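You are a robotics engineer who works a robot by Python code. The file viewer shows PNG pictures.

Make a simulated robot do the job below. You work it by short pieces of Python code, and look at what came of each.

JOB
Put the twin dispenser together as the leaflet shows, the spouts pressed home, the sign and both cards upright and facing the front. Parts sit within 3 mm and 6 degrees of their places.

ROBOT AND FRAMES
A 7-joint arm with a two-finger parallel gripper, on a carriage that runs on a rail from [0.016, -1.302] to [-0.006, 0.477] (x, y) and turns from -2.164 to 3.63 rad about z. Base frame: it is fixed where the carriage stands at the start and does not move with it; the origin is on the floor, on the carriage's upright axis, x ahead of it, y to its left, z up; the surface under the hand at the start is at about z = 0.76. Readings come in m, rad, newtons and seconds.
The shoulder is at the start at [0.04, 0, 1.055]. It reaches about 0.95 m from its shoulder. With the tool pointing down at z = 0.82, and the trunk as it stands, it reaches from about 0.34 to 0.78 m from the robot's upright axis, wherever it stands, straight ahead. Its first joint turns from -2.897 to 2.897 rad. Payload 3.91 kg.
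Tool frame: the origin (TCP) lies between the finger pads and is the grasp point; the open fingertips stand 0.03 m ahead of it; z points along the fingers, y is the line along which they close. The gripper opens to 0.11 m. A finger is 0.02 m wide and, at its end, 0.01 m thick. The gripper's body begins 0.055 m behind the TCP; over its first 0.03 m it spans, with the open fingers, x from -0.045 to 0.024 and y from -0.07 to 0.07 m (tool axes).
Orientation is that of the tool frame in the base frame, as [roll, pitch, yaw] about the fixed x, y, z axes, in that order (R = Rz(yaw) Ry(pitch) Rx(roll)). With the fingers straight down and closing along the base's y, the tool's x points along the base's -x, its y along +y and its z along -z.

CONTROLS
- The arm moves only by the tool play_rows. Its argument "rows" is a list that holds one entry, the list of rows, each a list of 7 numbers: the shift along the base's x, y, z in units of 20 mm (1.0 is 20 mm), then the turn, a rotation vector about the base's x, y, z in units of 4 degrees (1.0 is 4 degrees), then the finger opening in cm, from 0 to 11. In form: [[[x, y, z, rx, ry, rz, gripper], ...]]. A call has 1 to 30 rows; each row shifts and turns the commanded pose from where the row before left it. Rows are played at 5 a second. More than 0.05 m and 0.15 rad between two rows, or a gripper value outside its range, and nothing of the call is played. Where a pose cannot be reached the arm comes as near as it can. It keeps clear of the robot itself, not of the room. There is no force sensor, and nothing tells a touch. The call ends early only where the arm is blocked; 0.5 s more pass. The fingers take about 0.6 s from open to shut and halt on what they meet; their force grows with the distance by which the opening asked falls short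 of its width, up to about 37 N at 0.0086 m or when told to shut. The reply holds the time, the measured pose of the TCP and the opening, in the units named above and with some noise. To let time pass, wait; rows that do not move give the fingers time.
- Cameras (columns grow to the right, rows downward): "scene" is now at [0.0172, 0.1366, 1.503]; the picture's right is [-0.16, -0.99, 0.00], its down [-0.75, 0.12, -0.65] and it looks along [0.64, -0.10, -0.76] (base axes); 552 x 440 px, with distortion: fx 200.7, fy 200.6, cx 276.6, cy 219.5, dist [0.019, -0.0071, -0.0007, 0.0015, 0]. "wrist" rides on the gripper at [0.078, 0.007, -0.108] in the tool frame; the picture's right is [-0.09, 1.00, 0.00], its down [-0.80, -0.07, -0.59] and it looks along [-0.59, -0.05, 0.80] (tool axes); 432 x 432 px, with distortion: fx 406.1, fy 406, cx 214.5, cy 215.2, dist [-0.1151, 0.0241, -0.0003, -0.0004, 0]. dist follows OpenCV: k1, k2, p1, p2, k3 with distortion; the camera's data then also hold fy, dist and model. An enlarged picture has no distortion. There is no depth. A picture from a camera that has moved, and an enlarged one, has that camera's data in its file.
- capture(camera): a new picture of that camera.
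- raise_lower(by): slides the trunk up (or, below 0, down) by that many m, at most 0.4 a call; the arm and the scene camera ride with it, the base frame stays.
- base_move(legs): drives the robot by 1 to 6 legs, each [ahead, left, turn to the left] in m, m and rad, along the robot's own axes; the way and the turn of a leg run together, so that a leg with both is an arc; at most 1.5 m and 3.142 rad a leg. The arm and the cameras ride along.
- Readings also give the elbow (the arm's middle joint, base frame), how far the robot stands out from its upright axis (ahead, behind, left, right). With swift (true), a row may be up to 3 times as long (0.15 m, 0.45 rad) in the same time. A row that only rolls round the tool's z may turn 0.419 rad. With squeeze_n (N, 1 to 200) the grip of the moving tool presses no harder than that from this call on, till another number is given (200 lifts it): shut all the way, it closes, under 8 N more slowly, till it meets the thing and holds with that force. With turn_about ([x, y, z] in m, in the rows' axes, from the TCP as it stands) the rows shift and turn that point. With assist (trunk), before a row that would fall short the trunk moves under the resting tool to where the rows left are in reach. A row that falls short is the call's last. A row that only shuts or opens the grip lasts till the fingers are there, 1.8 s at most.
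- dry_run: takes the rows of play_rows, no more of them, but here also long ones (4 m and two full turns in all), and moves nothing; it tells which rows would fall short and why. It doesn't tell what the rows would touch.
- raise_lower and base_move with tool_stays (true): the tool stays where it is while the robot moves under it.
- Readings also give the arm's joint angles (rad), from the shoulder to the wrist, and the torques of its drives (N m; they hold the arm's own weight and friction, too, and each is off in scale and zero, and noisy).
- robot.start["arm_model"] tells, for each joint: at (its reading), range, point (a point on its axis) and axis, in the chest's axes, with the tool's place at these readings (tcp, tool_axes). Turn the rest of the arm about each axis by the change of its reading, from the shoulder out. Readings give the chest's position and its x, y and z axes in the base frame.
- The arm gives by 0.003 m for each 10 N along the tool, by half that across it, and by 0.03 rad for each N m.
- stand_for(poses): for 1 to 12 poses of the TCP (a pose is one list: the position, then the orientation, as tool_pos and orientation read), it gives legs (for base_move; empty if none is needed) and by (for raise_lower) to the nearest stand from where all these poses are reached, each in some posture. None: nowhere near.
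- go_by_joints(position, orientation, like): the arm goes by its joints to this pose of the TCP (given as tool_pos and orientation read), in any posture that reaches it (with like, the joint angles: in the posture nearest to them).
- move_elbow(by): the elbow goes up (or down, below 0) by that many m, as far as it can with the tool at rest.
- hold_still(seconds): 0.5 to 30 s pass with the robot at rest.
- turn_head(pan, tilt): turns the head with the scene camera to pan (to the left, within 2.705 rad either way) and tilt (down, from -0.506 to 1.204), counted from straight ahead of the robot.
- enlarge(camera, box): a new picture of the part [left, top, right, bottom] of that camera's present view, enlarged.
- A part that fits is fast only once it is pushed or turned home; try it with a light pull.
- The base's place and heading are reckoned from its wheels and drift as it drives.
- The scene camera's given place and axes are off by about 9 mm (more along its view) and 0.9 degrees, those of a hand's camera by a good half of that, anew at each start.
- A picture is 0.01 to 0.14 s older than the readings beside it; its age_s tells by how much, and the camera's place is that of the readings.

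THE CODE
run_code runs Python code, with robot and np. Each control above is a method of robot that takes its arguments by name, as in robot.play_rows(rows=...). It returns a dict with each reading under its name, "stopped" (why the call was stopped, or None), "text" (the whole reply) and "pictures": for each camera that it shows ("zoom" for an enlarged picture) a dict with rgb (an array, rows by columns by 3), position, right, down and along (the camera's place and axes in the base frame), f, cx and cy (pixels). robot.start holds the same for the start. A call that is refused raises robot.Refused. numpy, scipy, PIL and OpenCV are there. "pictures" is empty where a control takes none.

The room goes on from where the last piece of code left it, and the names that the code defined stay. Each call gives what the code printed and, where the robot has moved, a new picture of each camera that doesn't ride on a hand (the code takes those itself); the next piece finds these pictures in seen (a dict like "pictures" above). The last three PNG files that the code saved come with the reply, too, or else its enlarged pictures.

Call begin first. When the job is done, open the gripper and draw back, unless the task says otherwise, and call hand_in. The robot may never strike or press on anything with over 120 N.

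Request:
begin()

```text
The code runs in /workdir/runs/start0.
clock: 0.0
tool_pos: [0.4899, -0.1756, 1.2279]
orientation: [3.141, 0.001, -3.142]
grip_width: 0.11
joint angles: [0.358, 0.225, -0.017, 1.405, 0.003, 1.511, -0.375]
joint torques: [0.27, -15.13, 0.53, -8.12, -0.04, 0.06, 0.1]
elbow: [0.1517, -0.0448, 1.4193]
trunk travel left (down, up): [-0.5, 0.09]
robot x, y, heading: [0.0006, 0.0032, 0.001]
stands out: [0.541, 0.209, 0.689, 1.514]
chest position: [-0.0, 0.0002, 1.0553]
chest axes: [[1.0, 0.0, 0.0], [0.0, 1.0, 0.0], [0.0, 0.0, 1.0]]
head pan, tilt: [-0.157, 0.866]
at 0 s; pictures: scene
```

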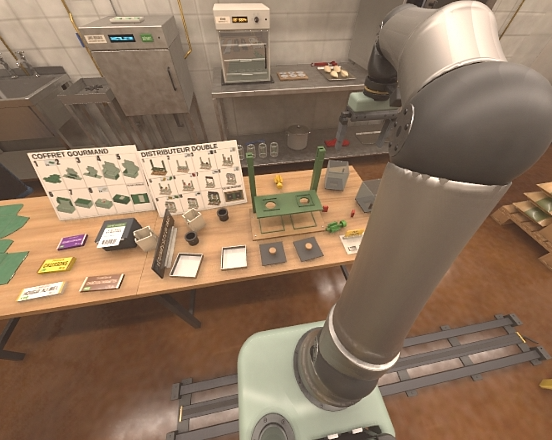

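```python
print(robot.start.keys())
print(robot.start['arm_model'])
print(robot.start['text'])
from PIL import Image
def save(p,name,scale=1):
    im=Image.fromarray(p['rgb'] if isinstance(p,dict) else p)
    if scale!=1: im=im.resize((int(im.width*scale),int(im.height*scale)),Image.LANCZOS)
    im.save(name)
r=robot.enlarge(camera='scene',box=[135,130,255,226]); z=r['pictures']['zoom']; print(z['rgb'].shape, {k:v for k,v in z.items() if k!='rgb'}); save(z,'a.png')
r=robot.enlarge(camera='scene',box=[230,135,390,275]); save(r['pictures']['zoom'],'b.png')
r=robot.enlarge(camera='scene',box=[120,185,260,295]); save(r['pictures']['zoom'],'c.png')
```

```text
dict_keys(['stopped', 'text', 'clock', 'tool_pos', 'orientation', 'grip_width', 'joint angles', 'joint torques', 'elbow', 'trunk travel left (down, up)', 'robot x, y, heading', 'stands out', 'chest position', 'chest axes', 'head pan, tilt', 'pictures', 'arm_model'])
{'at': [0.35779, 0.22567, -0.01745, 1.40464, 0.00401, 1.51128, -0.3749], 'range': [[-2.86234, 2.86234], [-1.46608, 2.05949], [-2.56563, 2.56563], [0.03491, 2.56563], [-2.86234, 2.86234], [-2.00713, 2.00713], [-3.00197, 3.00197]], 'point': [[0.04, 0.0, -0.16], [0.04, 0.0, 0.0], [0.0639, -0.0089, 0.1111], [0.1539, -0.0433, 0.3619], [0.2631, -0.0861, 0.3928], [0.4904, -0.1756, 0.3782], [0.4904, -0.1756, 0.3082]], 'axis': [[0.0, 0.0, -1.0], [0.3502, 0.9367, 0.0], [0.2096, -0.0783, 0.9747], [0.3661, 0.9306, -0.0039], [0.9288, -0.3657, -0.0595], [0.3663, 0.9305, 0.0], [0.0, 0.0, -1.0]], 'slides': [False, False, False, False, False, False, False], 'tcp': [0.4904, -0.1756, 0.1732], 'tool_axes': [[-1.0, 0.0002, 0.0], [0.0002, 1.0, 0.0], [0.0, 0.0, -1.0]]}
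clock: 0.0
tool_pos: [0.4899, -0.1756, 1.2279]
orientation: [3.141, 0.001, -3.142]
grip_width: 0.11
joint angles: [0.358, 0.225, -0.017, 1.405, 0.003, 1.511, -0.375]
joint torques: [0.27, -15.13, 0.53, -8.12, -0.04, 0.06, 0.1]
elbow: [0.1517, -0.0448, 1.4193]
trunk travel left (down, up): [-0.5, 0.09]
robot x, y, heading: [0.0006, 0.0032, 0.001]
stands out: [0.541, 0.209, 0.689, 1.514]
chest position: [-0.0, 0.0002, 1.0553]
chest axes: [[1.0, 0.0, 0.0], [0.0, 1.0, 0.0], [0.0, 0.0, 1.0]]
head pan, tilt: [-0.157, 0.866]
(443, 552, 3) {'position': array([0.0172, 0.1366, 1.503 ]), 'right': array([-0.1567, -0.9877,  0.    ]), 'down': array([-0.7517,  0.1192, -0.6486]), 'along': array([ 0.6406, -0.1016, -0.7611]), 'f': 928.1, 'cx': 651.8, 'cy': 412.4, 'age_s': 0.04}
at 0 s; pictures: a.png, b.png, c.png
```

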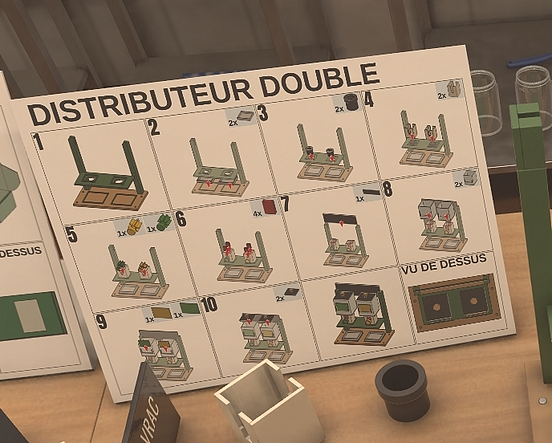

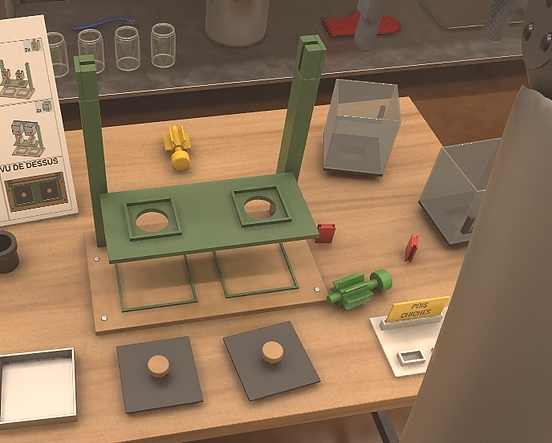

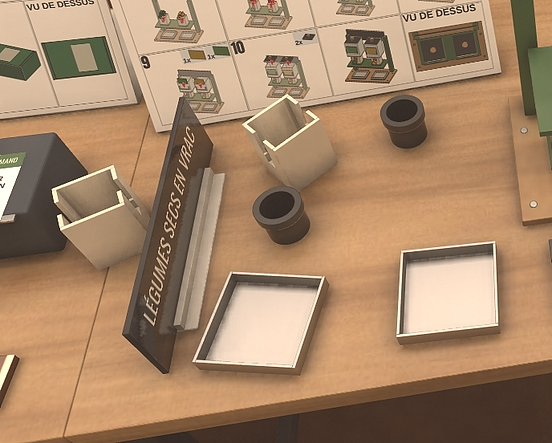

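```python
r=robot.enlarge(camera='scene',box=[140,148,195,192]); save(r['pictures']['zoom'],'a.png',1.6)
r=robot.enlarge(camera='scene',box=[190,142,250,190]); save(r['pictures']['zoom'],'b.png',1.6)
r=robot.capture(camera='wrist'); w=r['pictures']['wrist']; print({k:v for k,v in w.items() if k!='rgb'}); save(w,'c.png',2)
```

```text
{'position': array([ 0.4121, -0.1687,  1.3371]), 'right': array([ 0.0881,  0.9961, -0.0021]), 'down': array([ 0.8017, -0.0696,  0.5937]), 'along': array([ 0.5912, -0.0539, -0.8047]), 'f': 406.1, 'cx': 214.5, 'cy': 215.2, 'fy': 406.0, 'dist': array([-0.1151,  0.0241, -0.0003, -0.0004,  0.    ]), 'model': 'radial', 'age_s': 0.052}
at 0 s; pictures: a.png, b.png, c.png
```

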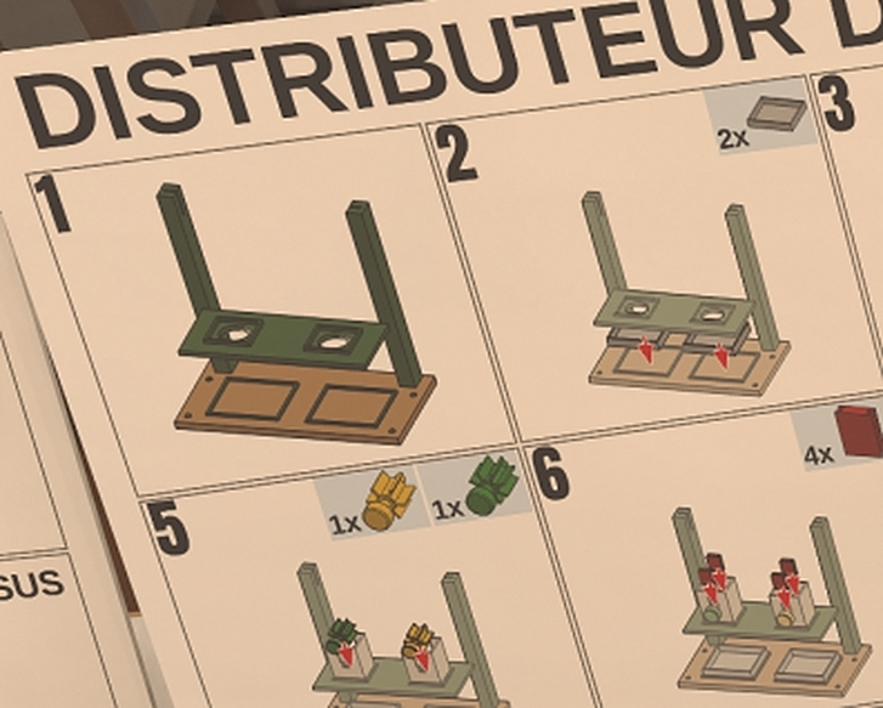

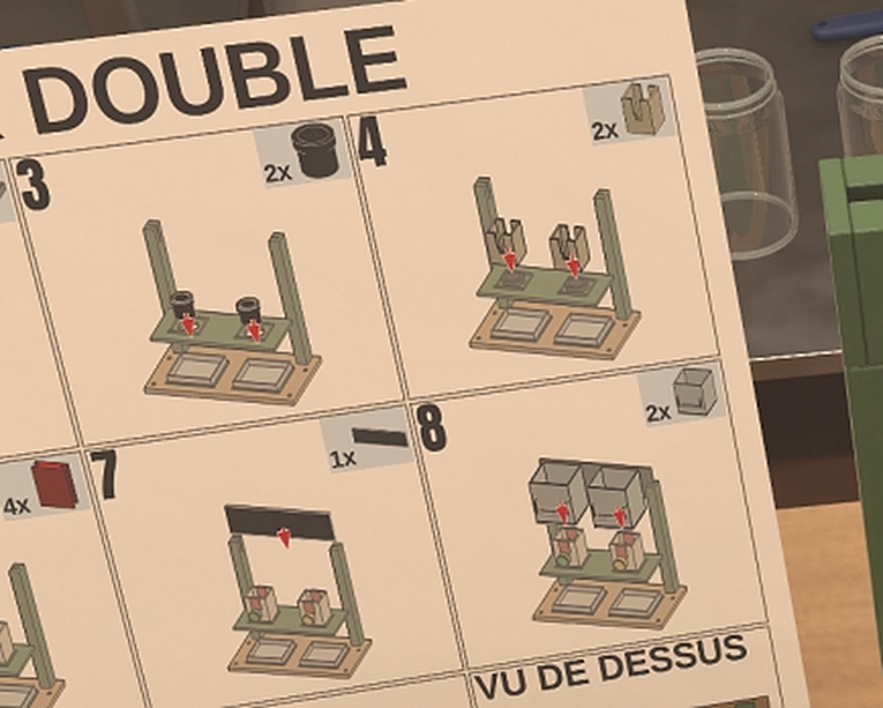

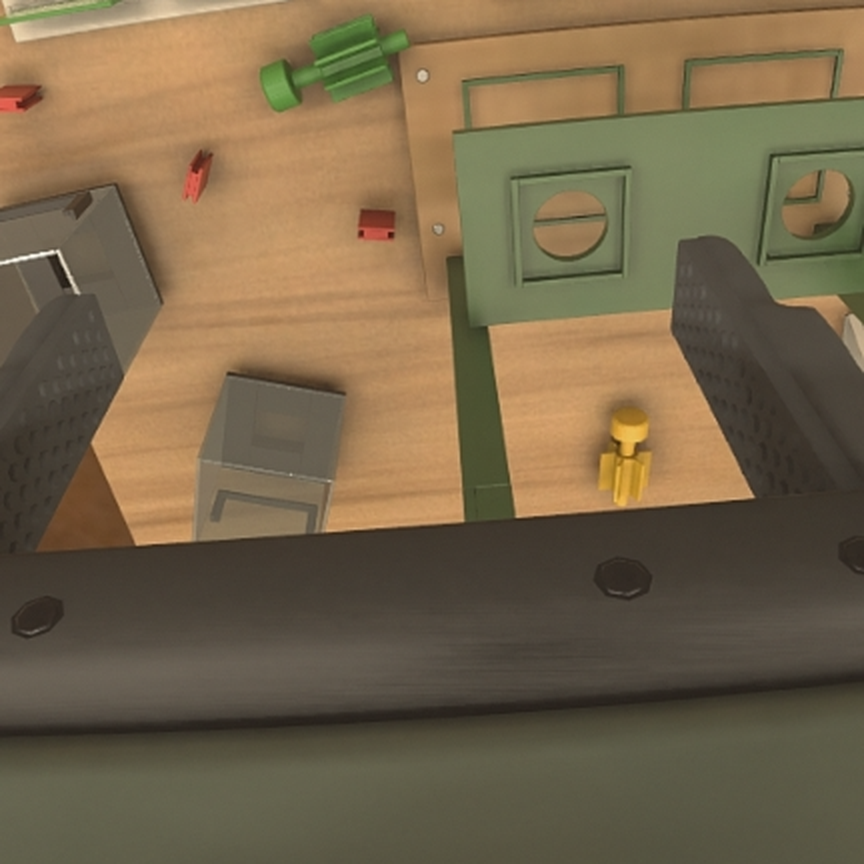

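```python
r=robot.enlarge(camera='scene',box=[148,178,203,222]); save(r['pictures']['zoom'],'a.png',1.6)
r=robot.enlarge(camera='scene',box=[195,172,250,216]); save(r['pictures']['zoom'],'b.png',1.6)
r=robot.enlarge(camera='scene',box=[0,140,160,310]); save(r['pictures']['zoom'],'c.png',1.6)
```

```text
at 0 s; pictures: a.png, b.png, c.png
```

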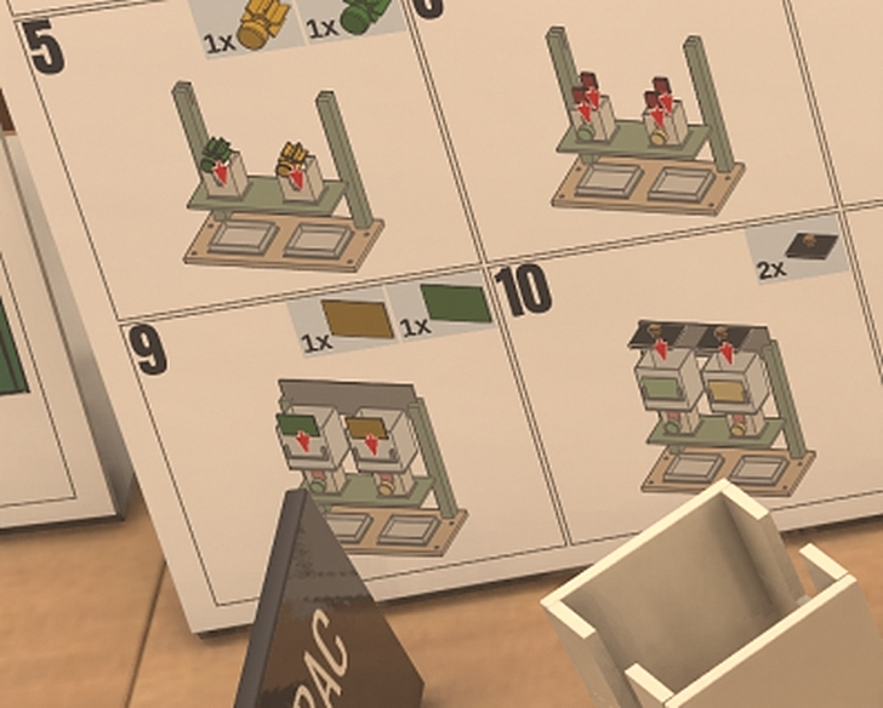

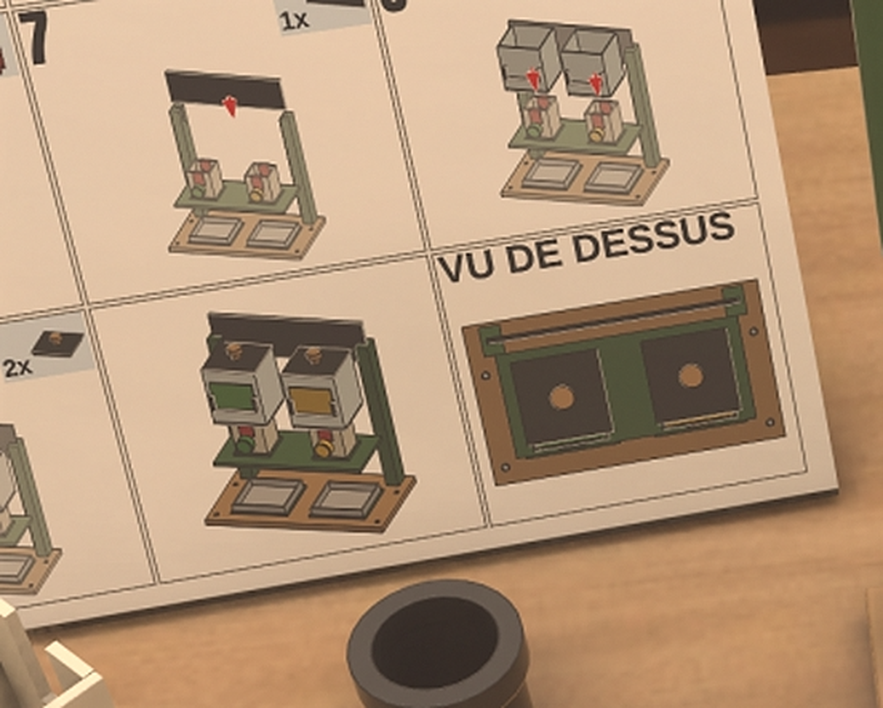

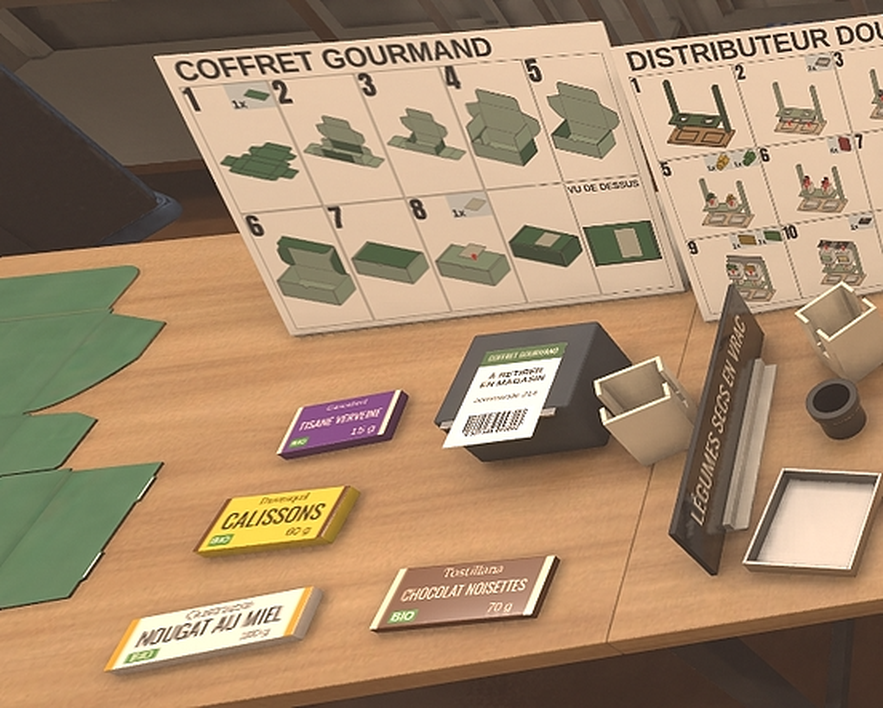

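```python
lib = r'''
import numpy as np, cv2, pickle
from PIL import Image, ImageDraw
from scipy.spatial.transform import Rotation as Rot
from scipy.optimize import least_squares
np.set_printoptions(precision=4,suppress=True,linewidth=160)
def save(p,name,scale=1):
    im=Image.fromarray(p['rgb'] if isinstance(p,dict) else p)
    if scale!=1: im=im.resize((int(im.width*scale),int(im.height*scale)),Image.LANCZOS)
    im.save(name)
def camK(p):
    return np.array([[p['f'],0,p['cx']],[0,p.get('fy',p['f']),p['cy']],[0,0,1.]])
def camD(p):
    return np.array(p['dist'],float) if 'dist' in p and p['dist'] is not None else np.zeros(5)
def camR(p):
    M=np.array([p['right'],p['down'],p['along']],float).T
    u,s,vt=np.linalg.svd(M); return u@vt
def ray(p,uv):
    uv=np.array(uv,float).reshape(-1,1,2)
    n=cv2.undistortPointsIter(uv,camK(p),camD(p),None,None,(3,50,1e-9)).reshape(-1,2)
    d=np.c_[n,np.ones(len(n))]@camR(p).T
    return d/np.linalg.norm(d,axis=1,keepdims=True)
def onz(p,uv,z):
    d=ray(p,uv); o=np.array(p['position'])
    P=o+d*((z-o[2])/d[:,2])[:,None]
    return P[0] if np.ndim(uv)==1 else P
def proj(p,P):
    P=np.array(P,float); Q=(P.reshape(-1,3)-np.array(p['position']))@camR(p)
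    uv=cv2.projectPoints(Q,np.zeros(3),np.zeros(3),camK(p),camD(p))[0].reshape(-1,2)
    return uv[0] if P.ndim==1 else uv
def tri(obs):
    A=np.zeros((3,3));b=np.zeros(3)
    for p,uv in obs:
        d=ray(p,uv)[0];M=np.eye(3)-np.outer(d,d);A+=M;b+=M@np.array(p['position'])
    X=np.linalg.solve(A,b)
    return X,[np.round(proj(p,X)-np.array(uv),1) for p,uv in obs]
def rpy2R(o): return Rot.from_euler('xyz',o).as_matrix()
def R2rpy(R): return Rot.from_matrix(R).as_euler('xyz')
def Rz(a): return Rot.from_euler('z',a,degrees=True).as_matrix()
def Ry(a): return Rot.from_euler('y',a,degrees=True).as_matrix()
def Rx(a): return Rot.from_euler('x',a,degrees=True).as_matrix()
RD=np.diag([-1.,1,-1])
'''
open('lib.py','w').write(lib); exec(lib)
r=robot.capture(camera='scene'); print(r.keys()); print(r['text'])
s=r['pictures']['scene']; print({k:v for k,v in s.items() if k!='rgb'})
for n,uv in dict(trayL=(187,266),trayR=(234,258),lidL=(272,254),lidR=(307,249),baseFL=(251,240),baseFR=(326,232),spout1=(192,242),spout2=(223,218),house1=(150,247),house2=(196,229),signF=(163,280),signB=(174,232),rotG=(335,226),rotY=(279,183),hop1=(334,188),hop2=(368,208),leafL=(159,216),leafR=(247,203),cards=(352,244),edge1=(200,289),edge2=(330,266)).items():
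    print(n,onz(s,uv,0.76))
```

```text
dict_keys(['stopped', 'text', 'taken', 'pictures'])
taken
{'position': array([0.0172, 0.1366, 1.503 ]), 'right': array([-0.1567, -0.9877,  0.    ]), 'down': array([-0.7517,  0.1192, -0.6486]), 'along': array([ 0.6406, -0.1016, -0.7611]), 'f': 200.7, 'cx': 276.6, 'cy': 219.5, 'fy': 200.6, 'dist': array([ 0.019 , -0.0071, -0.0007,  0.0015,  0.    ]), 'model': 'radial', 'age_s': 0.04}
trayL [0.4547 0.4351 0.76  ]
trayR [0.4616 0.2464 0.76  ]
lidL [0.4556 0.0868 0.76  ]
lidR [ 0.4566 -0.066   0.76  ]
baseFL [0.5414 0.1695 0.76  ]
baseFR [ 0.532  -0.1756  0.76  ]
spout1 [0.5717 0.4285 0.76  ]
spout2 [0.6931 0.295  0.76  ]
house1 [0.5735 0.6048 0.76  ]
house2 [0.6438 0.4183 0.76  ]
signF [0.4082 0.5185 0.76  ]
signB [0.6417 0.5163 0.76  ]
rotG [ 0.5595 -0.2285  0.76  ]
rotY [ 0.9129 -0.0194  0.76  ]
hop1 [ 0.821  -0.3159  0.76  ]
hop2 [ 0.6455 -0.4334  0.76  ]
leafL [0.7553 0.6055 0.76  ]
leafR [0.7788 0.1726 0.76  ]
cards [ 0.451  -0.2672  0.76  ]
edge1 [0.3493 0.3748 0.76  ]
edge2 [ 0.364  -0.1373  0.76  ]
at 0 s; pictures: none, as the robot has not moved
```

```python
lib2 = r'''
class S: pass
def upd(r):
    if 'tool_pos' in r:
        S.r=r; S.p=np.array(r['tool_pos'],float); S.R=rpy2R(r['orientation']); S.w=r['grip_width']
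        S.q=np.array(r['joint angles']); S.tau=np.array(r['joint torques']); S.base=np.array(r['robot x, y, heading'])
    return r
def sync():
    S.cp=S.p.copy(); S.cR=S.R.copy()
def mkrows(p0,R0,p1,R1,g,step=0.03,rstep=6.,n=None):
    dp=np.array(p1,float)-p0; rv=Rot.from_matrix(R1@R0.T).as_rotvec()
    if n is None: n=int(max(1,np.ceil(np.linalg.norm(dp)/step-1e-6),np.ceil(np.degrees(np.linalg.norm(rv))/rstep-1e-6)))
    return [list(map(float,list(dp/n/0.02)+list(np.degrees(rv)/n/4)+[g*100]))]*n
def play(rows,**kw):
    for i in range(0,len(rows),30):
        r=upd(robot.play_rows(rows=[rows[i:i+30]],**kw))
        if r['stopped']:
            print('STOPPED:',r['stopped']); return r
    return r
def perr():
    return (S.p-S.cp)*1000, np.degrees(Rot.from_matrix(S.R@S.cR.T).as_rotvec())
def path(wps,g=None,step=0.03,rstep=6.,quiet=False,**kw):
    if g is not None: S.g=g
    rows=[];p,R=S.cp,S.cR
    for w in wps:
        p1=p if w[0] is None else np.array(w[0],float); R1=R if w[1] is None else w[1]
        rows+=mkrows(p,R,p1,R1,S.g,w[2] if len(w)>2 else step,rstep); p,R=p1,R1
    r=play(rows,**kw); S.cp,S.cR=p.copy(),R.copy()
    e,a=perr()
    if not quiet or r['stopped']: print('at',S.p,'err mm',np.round(e,1),'deg',np.round(a,2),'w',S.w)
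    if r['stopped']:
        print(r['text']); sync(); raise RuntimeError('stopped')
    return r
def go(p=None,R=None,g=None,**kw): return path([(p,R)],g,**kw)
def rel(d,**kw): return go(S.cp+np.array(d,float),**kw)
def grip(g,n=1,**kw):
    S.g=g; r=play([[0,0,0,0,0,0,float(g*100)]]*n,**kw); print('grip',S.w); return r
def dry(wps):
    rows=[];p,R=S.cp,S.cR
    for w in wps:
        p1=p if w[0] is None else np.array(w[0],float); R1=R if w[1] is None else w[1]
        rows+=mkrows(p,R,p1,R1,S.g,n=max(1,min(4,30//len(wps)))); p,R=p1,R1
    r=robot.dry_run(rows=[rows]); print(r['text']); return r
PICS=[]
def tag(p,cam):
    p=dict(p); p['cam']=cam; p['tp']=S.p.copy(); p['tR']=S.R.copy(); p['base']=S.base.copy(); p['id']=len(PICS); PICS.append(p); return p
def cap(cam='wrist',name=None,scale=2):
    p=tag(robot.capture(camera=cam)['pictures'][cam],cam)
    if name: save(p,name,scale)
    return p
def zoom(cam,box,name=None,scale=1):
    p=tag(robot.enlarge(camera=cam,box=[int(round(b)) for b in box])['pictures']['zoom'],cam)
    if name: save(p,name,scale)
    return p
'''
open('lib2.py','w').write(lib2); exec(lib2)
upd(robot.start); sync(); S.g=0.11
w0=cap()
go([0.42,-0.30,1.22],RD)
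w=cap('wrist','a.png'); print(w['id'],w['position'])
go([0.42,-0.30,1.20],Ry(15)@RD)
w=cap('wrist','b.png'); print(w['id'],w['position'])
print(S.r['text'])
```

```text
at [ 0.4191 -0.302   1.2211] err mm [-0.9 -2.   1.1] deg [ 0.15 -0.17 -0.02] w 0.11
1 [ 0.3411 -0.294   1.3293]
at [ 0.4191 -0.3015  1.202 ] err mm [-0.9 -1.5  2. ] deg [-0.09  0.24 -0.01] w 0.11
2 [ 0.3731 -0.2936  1.3271]
clock: 2.6
tool_pos: [0.4191, -0.3015, 1.202]
orientation: [-3.14, -0.266, 3.141]
grip_width: 0.11
joint angles: [0.51, 0.351, -0.134, 1.326, -0.115, 1.679, -0.642]
joint torques: [-0.22, -17.26, 0.31, -7.83, -0.26, 0.22, 0.13]
elbow: [0.1829, -0.0856, 1.3976]
joints allow a turn about the tool's z of: [4.363, -2.443]
trunk travel left (down, up): [-0.5, 0.09]
robot x, y, heading: [0.0006, 0.0032, 0.001]
stands out: [0.536, 0.209, 0.689, 1.514]
chest position: [-0.0001, 0.0003, 1.0553]
chest axes: [[1.0, 0.0, 0.0001], [0.0, 1.0, -0.0001], [-0.0001, 0.0001, 1.0]]
head pan, tilt: [-0.157, 0.866]
at 3 s; pictures: scene, a.png, b.png
```

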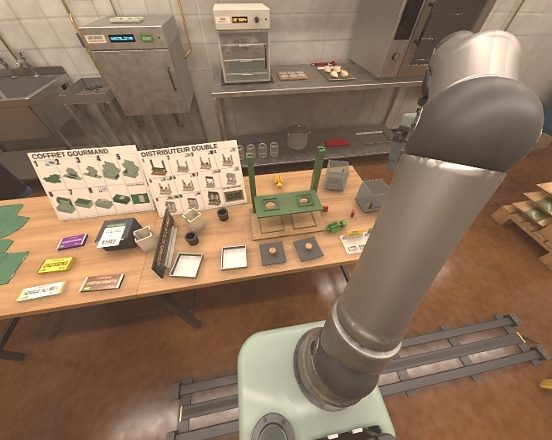

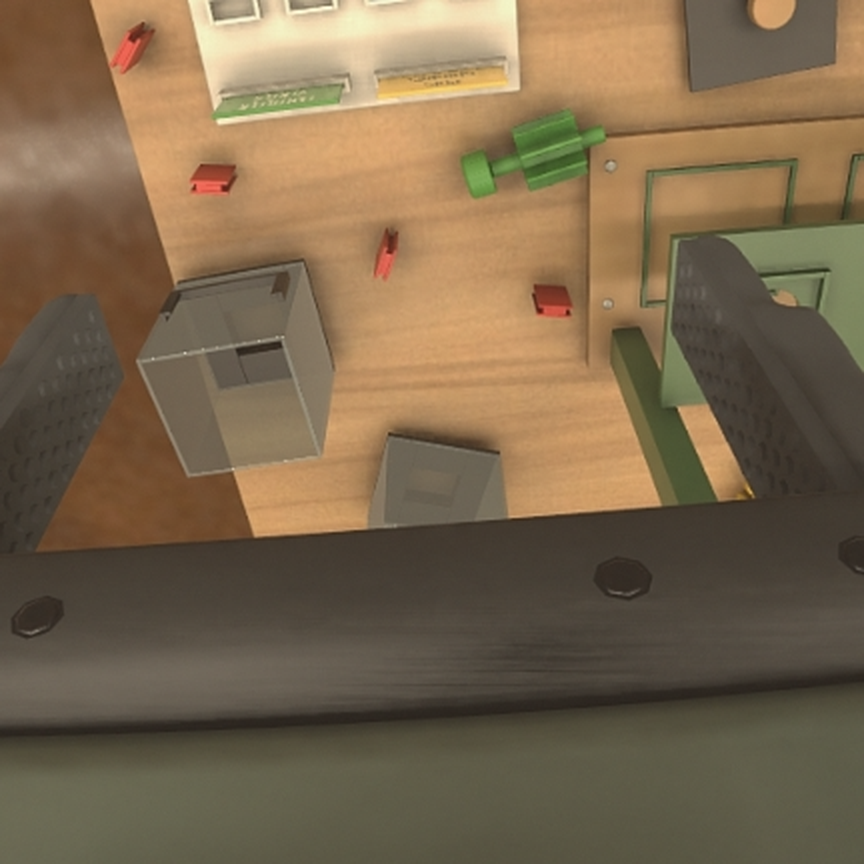

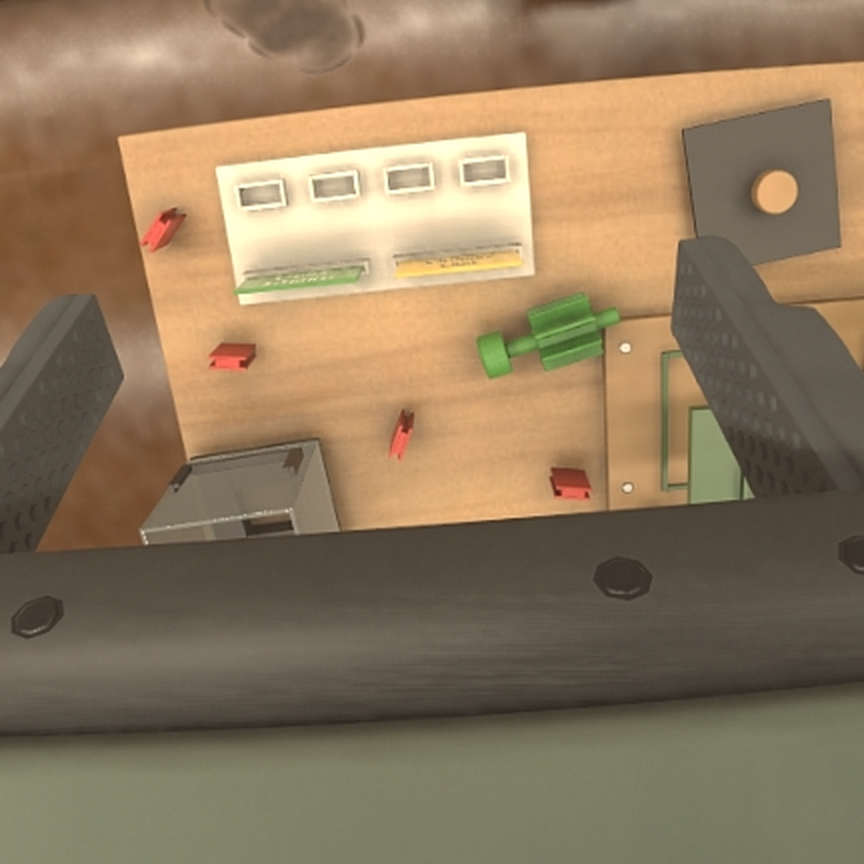

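```python
zoom('wrist',[230,135,330,260],'a.png',1.6)
zoom('wrist',[60,60,280,200],'b.png',2)
zoom('scene',[315,150,407,260],'c.png',1.6)
```

```text
at 3 s; pictures: a.png, b.png, c.png
```

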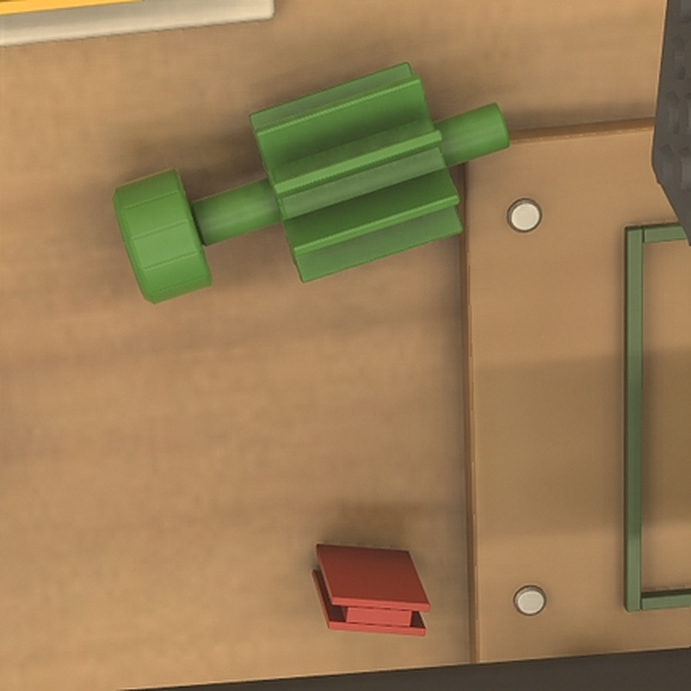

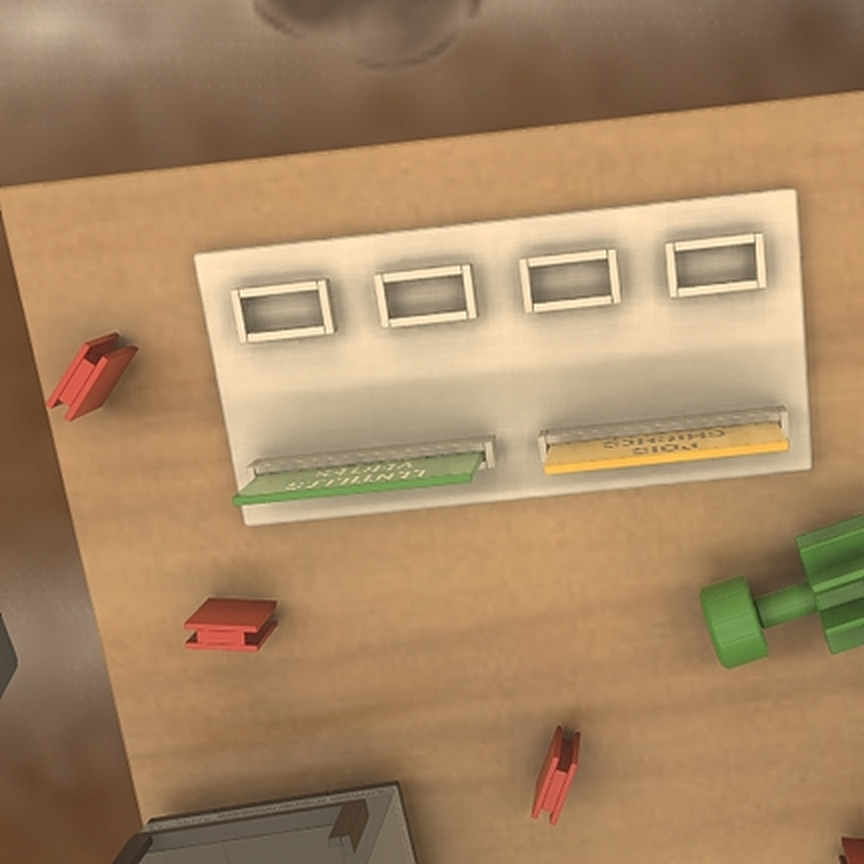

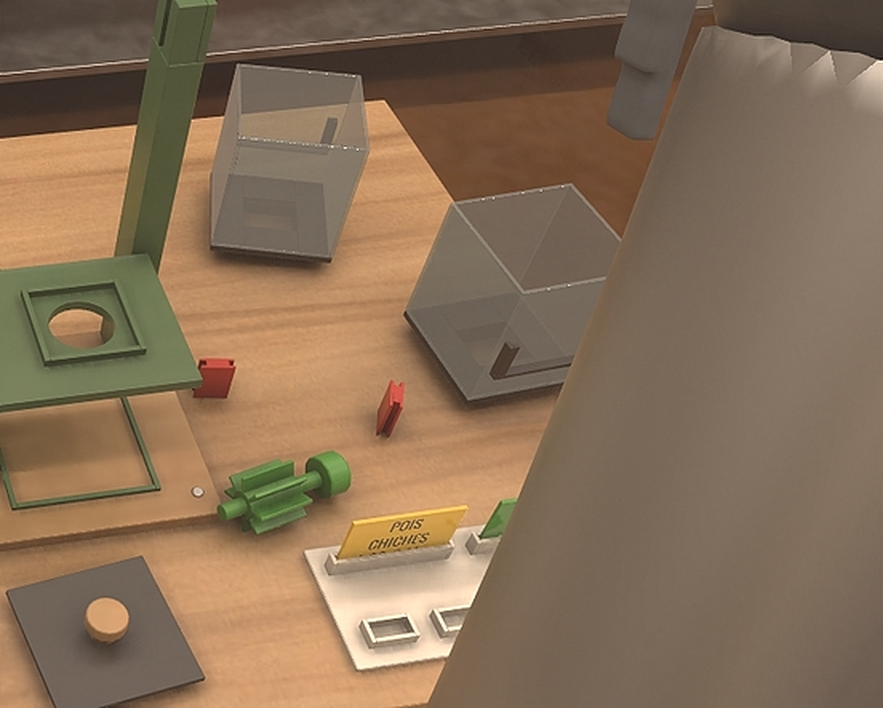

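```python
import time
for i in range(6):
    t=time.time()
    upd(robot.hold_still(seconds=0.5)); t1=time.time(); p=cap(); t2=time.time()
    print(S.p,S.r['orientation'],S.q,S.tau,p['position'],p['along'],p['right'],round(t1-t,2),round(t2-t1,2))
for p in PICS:
    if p['cam']=='wrist':
        print(p['id'],p['tR'].T@(p['position']-p['tp']), R2rpy(p['tR'].T@camR(p)))
```

```text
[ 0.42   -0.3011  1.2008] [-3.14, -0.266, -3.14] [ 0.51   0.349 -0.134  1.332 -0.115  1.676 -0.642] [  0.25 -17.31   0.16  -7.86  -0.19   0.25   0.11] [ 0.3721 -0.2922  1.3258] [ 0.3609 -0.0531 -0.9311] [ 0.0831  0.9962 -0.0244] 0.43 1.58
[ 0.42   -0.3011  1.2009] [-3.14, -0.266, -3.14] [ 0.51   0.349 -0.134  1.332 -0.113  1.676 -0.642] [  0.29 -17.2    0.03  -7.85  -0.2    0.29   0.09] [ 0.3721 -0.2922  1.3258] [ 0.3612 -0.0531 -0.931 ] [ 0.0832  0.9962 -0.0245] 0.46 1.61
[ 0.42   -0.3011  1.2008] [-3.14, -0.266, -3.14] [ 0.51   0.349 -0.134  1.332 -0.113  1.676 -0.642] [  0.21 -17.05   0.01  -7.98  -0.2    0.25   0.09] [ 0.3721 -0.2922  1.3258] [ 0.3612 -0.0531 -0.931 ] [ 0.0832  0.9962 -0.0244] 0.49 1.45
[ 0.42   -0.3011  1.2008] [-3.14, -0.266, -3.14] [ 0.51   0.349 -0.134  1.332 -0.113  1.676 -0.642] [  0.29 -17.13   0.07  -7.89  -0.24   0.31   0.09] [ 0.3721 -0.2922  1.3258] [ 0.3611 -0.0531 -0.931 ] [ 0.0832  0.9962 -0.0245] 0.44 1.47
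[ 0.42   -0.3011  1.2008] [-3.14, -0.266, -3.14] [ 0.51   0.349 -0.134  1.332 -0.113  1.676 -0.642] [  0.27 -17.08   0.01  -7.81  -0.19   0.29   0.11] [ 0.3721 -0.2922  1.3258] [ 0.3612 -0.0531 -0.931 ] [ 0.0832  0.9962 -0.0245] 0.46 1.41
[ 0.42   -0.3011  1.2008] [-3.14, -0.266, -3.14] [ 0.51   0.349 -0.134  1.332 -0.113  1.676 -0.642] [  0.31 -17.11   0.03  -8.08  -0.22   0.28   0.12] [ 0.3721 -0.2922  1.3258] [ 0.3612 -0.0531 -0.931 ] [ 0.0832  0.9962 -0.0245] 0.44 1.59
0 [ 0.0777  0.0069 -0.1093] [-0.6347 -0.0028  1.6586]
1 [ 0.0777  0.0082 -0.1084] [-0.6336 -0.002   1.6569]
2 [ 0.0773  0.0077 -0.1086] [-0.6352 -0.0017  1.6578]
3 [ 0.0773  0.0077 -0.1086] [-0.6352 -0.0017  1.6578]
4 [ 0.0773  0.0077 -0.1086] [-0.6352 -0.0017  1.6578]
6 [ 0.0791  0.0088 -0.108 ] [-0.6375  0.0002  1.6591]
7 [ 0.079   0.0088 -0.1079] [-0.6378  0.0002  1.6592]
8 [ 0.0791  0.0088 -0.108 ] [-0.6378  0.0003  1.6592]
9 [ 0.0791  0.0088 -0.108 ] [-0.6378  0.0002  1.6592]
10 [ 0.0791  0.0088 -0.108 ] [-0.6378  0.0002  1.6592]
11 [ 0.0791  0.0088 -0.108 ] [-0.6378  0.0002  1.6592]
at 6 s; pictures: scene
```

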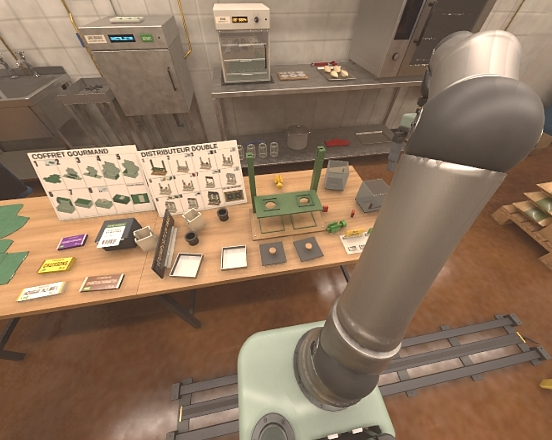

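```python
s=cap('scene')
d=ray(s,(321,147))[0]; o=s['position']; print('post top guess',o+d*(0.70-o[0])/d[0])
go([0.42,0.0,1.22],Ry(5)@RD); robot.hold_still(seconds=0.5)
wA=cap('wrist','a.png')
go([0.44,0.25,1.22],Ry(10)@RD)
wB=cap('wrist','b.png')
go([0.44,0.47,1.22],Ry(10)@RD)
wC=cap('wrist','c.png')
print(wA['id'],wB['id'],wC['id'])
```

```text
post top guess [ 0.7    -0.1452  1.0919]
at [ 0.4217 -0.0009  1.2206] err mm [ 1.7 -0.9  0.6] deg [-0.03 -0.07  0.04] w 0.11
at [0.4397 0.2502 1.2196] err mm [-0.3  0.2 -0.4] deg [-0.2   0.26  0.  ] w 0.11
at [0.4408 0.4691 1.2205] err mm [ 0.8 -0.9  0.5] deg [-0.2   0.26 -0.11] w 0.11
13 14 15
at 13 s; pictures: scene, a.png, b.png, c.png
```

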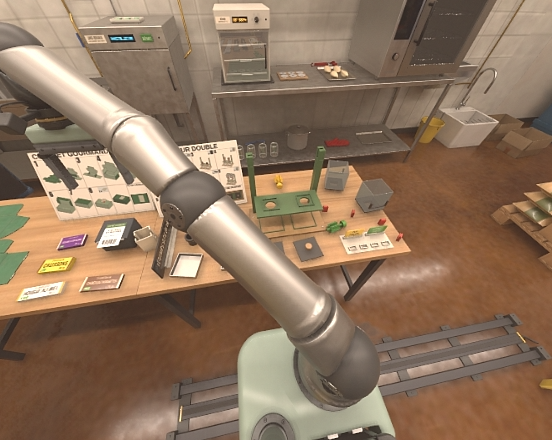

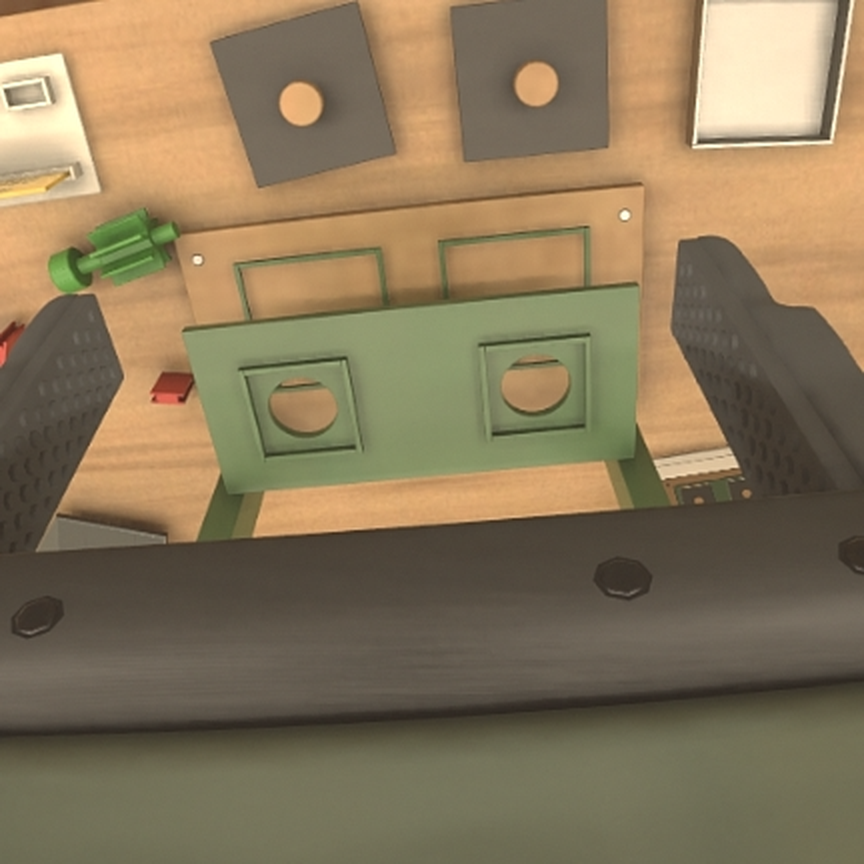

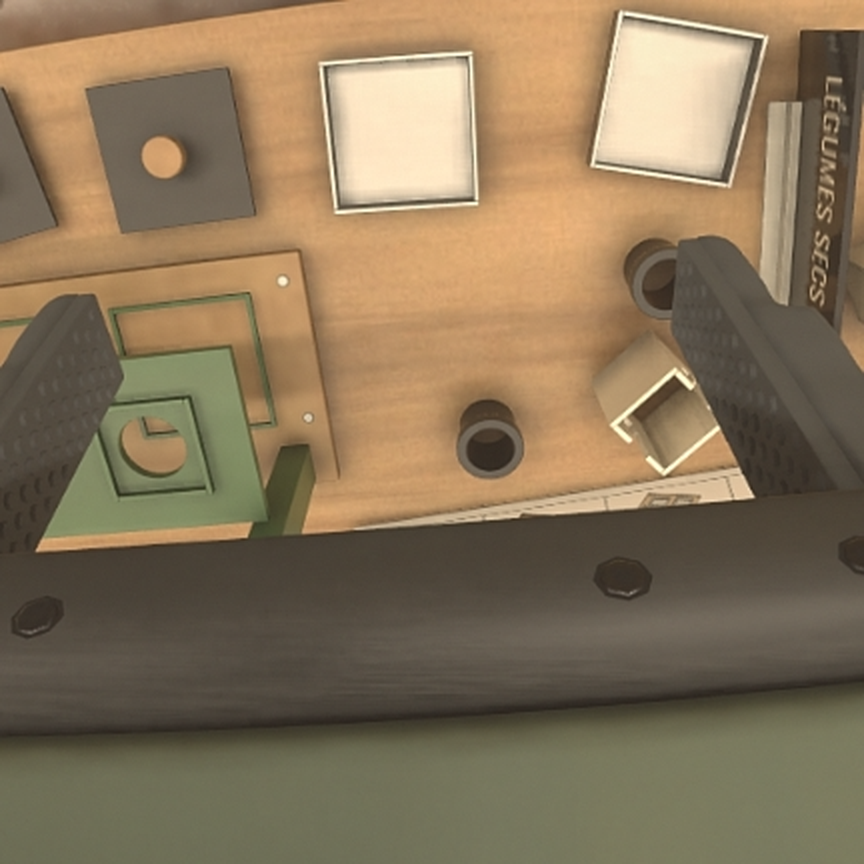

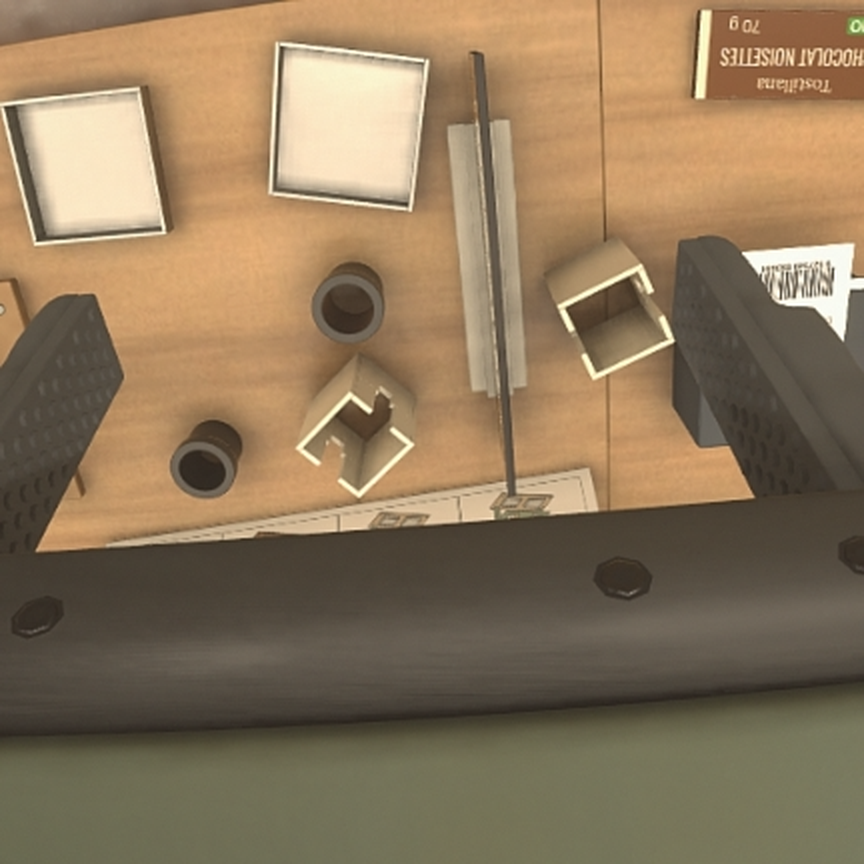

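```python
go([0.42,0.10,1.22],RD)
go([0.42,-0.12,1.15],Rz(-90)@RD)
s=cap('scene'); uv=proj(s,S.p+[0,0,0.08]); print(uv)
zoom('scene',[uv[0]-70,uv[1]-60,uv[0]+70,uv[1]+60],'a.png',1.6)
print(S.r['text'])
```

```text
at [0.4211 0.1015 1.2196] err mm [ 1.1  1.5 -0.4] deg [-0.03 -0.    0.09] w 0.11
at [ 0.4213 -0.1191  1.1482] err mm [ 1.3  0.9 -1.8] deg [ 0.29  0.21 -0.22] w 0.11
[354.0127 155.716 ]
clock: 19.7
tool_pos: [0.4213, -0.1191, 1.1482]
orientation: [-3.138, -0.005, 1.567]
grip_width: 0.11
joint angles: [0.255, 0.024, -0.054, 1.874, 0.003, 1.246, 1.264]
joint torques: [0.12, -11.0, 0.54, -7.68, -0.1, -0.08, 0.06]
elbow: [0.0844, -0.0137, 1.4335]
joints allow a turn about the tool's z of: [1.745, -4.189]
trunk travel left (down, up): [-0.5, 0.09]
robot x, y, heading: [0.0006, 0.0032, 0.001]
stands out: [0.491, 0.209, 0.689, 1.514]
chest position: [-0.0001, 0.0003, 1.0553]
chest axes: [[1.0, 0.0, 0.0001], [0.0, 1.0, -0.0001], [-0.0001, 0.0001, 1.0]]
head pan, tilt: [-0.157, 0.866]
at 20 s; pictures: scene, a.png
```

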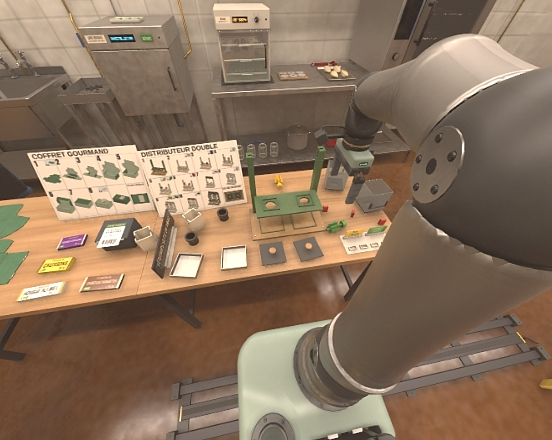

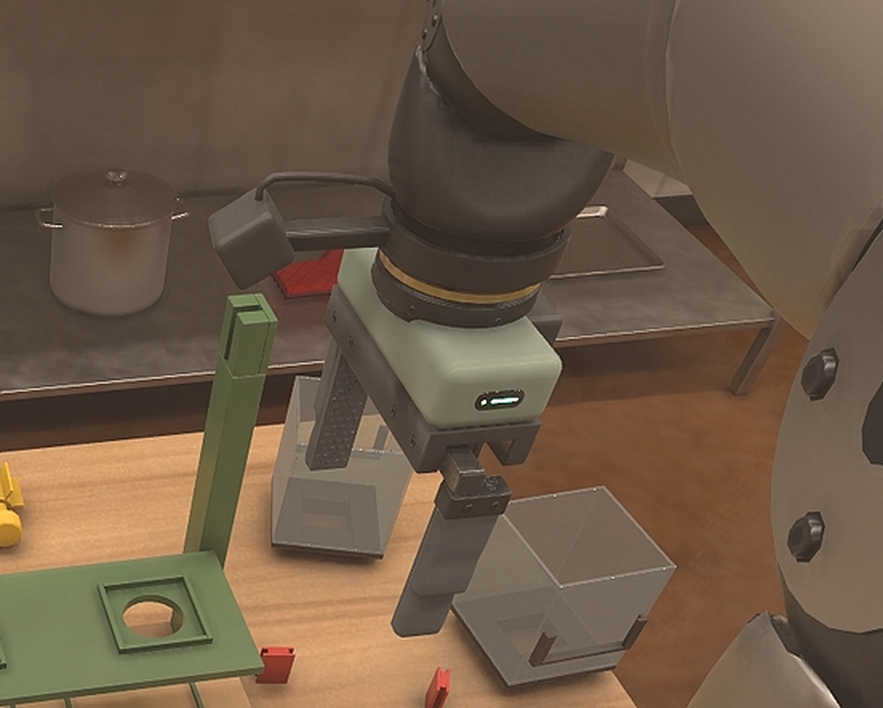

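```python
w1,w2=PICS[1],PICS[2]
h=lambda x,y:(x/2-.25,y/2-.25)
SC={}
SC['FL']=tri([(wA,h(625,215)),(wB,h(283,281))]); SC['FR']=tri([(wA,h(197,260)),(w1,h(610,166)),(w0,h(422,75))])
SC['BR']=tri([(w1,h(607,303)),(w0,h(438,229))]); print(SC)
SC={k:v[0] for k,v in SC.items()}; SC['BL']=onz(wB,h(308,418),SC['FL'][2]); print(SC)
CAMT=np.array([0.078,0.0078,-0.1085]); CAMR=w1['tR'].T@camR(w1)
def lookpose(T,R,d,uv=(214,130)):
    v=np.array([(uv[0]-214.5)/406,(uv[1]-215.2)/406,1.]); v/=np.linalg.norm(v)
    return np.array(T)-d*(R@CAMR@v)-R@CAMT
def blob(z,uv0,rad):
    g=z['rgb'].astype(float)[:,:,2]
    g=cv2.GaussianBlur(g,(0,0),1.0)
    yy,xx=np.mgrid[:g.shape[0],:g.shape[1]]
    m=np.hypot(xx-uv0[0],yy-uv0[1])<rad
    gs=cv2.GaussianBlur(g,(0,0),3); i=np.argmax(np.where(m,gs,0)); y,x=np.unravel_index(i,g.shape)
    th=(gs[y,x]+np.median(g[m]))/2
    n,lab=cv2.connectedComponents((g>th).astype(np.uint8)); k=lab==lab[y,x]
    return np.array([xx[k].mean(),yy[k].mean()]),k.sum(),gs[y,x]-np.median(g[m])
CAL=[]
def calshot():
    upd(robot.hold_still(seconds=0.5)); w=cap(); tiles=[]
    for k,X in SC.items():
        uv=proj(w,X)
        if not(36<uv[0]<396 and 36<uv[1]<240): continue
        z=zoom('wrist',[uv[0]-36,uv[1]-36,uv[0]+36,uv[1]+36]); u=proj(z,X)
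        c,a,con=blob(z,u,70); d=np.linalg.norm(X-z['position']); dia=2*np.sqrt(a/np.pi)/z['f']*d*1000
        ok=4.5<dia<8 and con>30
        print(k,np.round(c-u,1),round(dia,2),round(con),round(d,3),ok)
        if ok: CAL.append((k,z,c))
    return w
for T,yaw,tilt,d in [('FR',-80,0,0.36),('FR',-45,10,0.36),('FR',0,15,0.33),('FR',0,-15,0.33),('FR',45,0,0.36)]:
    R=Rz(yaw)@Ry(tilt)@RD; p=lookpose(SC[T],R,d); print(p,S.cp)
```

```text
{'FL': (array([0.5325, 0.1281, 0.7701]), [array([-0.1,  1.2]), array([ 0. , -1.1])]), 'FR': (array([ 0.5355, -0.1841,  0.7695]), [array([-0.8, -1.3]), array([-0.6,  0.9]), array([1.3, 0.5])]), 'BR': (array([ 0.6418, -0.1833,  0.7738]), [array([-0.4,  0.9]), array([ 0.4, -1. ])])}
{'FL': array([0.5325, 0.1281, 0.7701]), 'FR': array([ 0.5355, -0.1841,  0.7695]), 'BR': array([ 0.6418, -0.1833,  0.7738]), 'BL': array([0.6449, 0.1295, 0.7701])}
[ 0.5293 -0.1137  0.9887] [ 0.42 -0.12  1.15]
[ 0.5177 -0.1577  0.9976] [ 0.42 -0.12  1.15]
[ 0.5291 -0.1791  0.9699] [ 0.42 -0.12  1.15]
[ 0.4298 -0.1791  0.9398] [ 0.42 -0.12  1.15]
[ 0.4814 -0.2295  0.9887] [ 0.42 -0.12  1.15]
at 20 s; pictures: none, as the robot has not moved
```

```python
for T,yaw,tilt,d in [('FR',-80,0,0.38),('FR',-45,10,0.37),('FR',0,15,0.35),('FR',0,-15,0.35),('FR',45,0,0.38),('FR',90,0,0.40)]:
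    R=Rz(yaw)@Ry(tilt)@RD; p=lookpose(SC[T],R,d); go(p,R); w=calshot()
save(w,'a.png',2)
```

```text
at [ 0.5289 -0.1064  1.0064] err mm [ 0.3 -1.  -0.5] deg [ 0.09  0.17 -0.31] w 0.11
FR [ -23.8 -134.2] 34.76 27 0.378 False
BR [-35.2  69.5] 22.55 2 0.392 False
at [ 0.5176 -0.1572  1.0074] err mm [ 1.3 -1.6  0.1] deg [ 0.16 -0.29 -0.01] w 0.11
FR [ 30.8 -72.9] 7.37 64 0.37 True
BR [-43.1 -67.3] 11.27 9 0.396 False
at [ 0.5266 -0.1796  0.9904] err mm [ 0.7 -1.3  0.8] deg [0.09 0.13 0.01] w 0.11
FR [30.6  6.1] 7.19 93 0.35 True
at [ 0.4162 -0.1781  0.9551] err mm [-0.9  0.2 -0.2] deg [-0.14 -0.07  0.05] w 0.11
FR [34.5  2.7] 6.59 71 0.351 True
BR [ 25.8 -16.2] 3.35 65 0.424 False
at [ 0.4753 -0.2358  1.0068] err mm [ 0.3 -1.  -0.1] deg [ 0.02  0.11 -0.05] w 0.11
FR [-27.5  63.7] 6.79 76 0.379 True
BR [-24.2  52.9] 6.36 56 0.421 True
at [ 0.5272 -0.271   1.0247] err mm [-0.6 -0.1 -0.4] deg [0.17 0.03 0.05] w 0.11
FR [-102.8  103.7] 40.5 20 0.4 False
BR [-46.2  83.8] 28.97 13 0.414 False
at 34 s; pictures: scene, a.png
```

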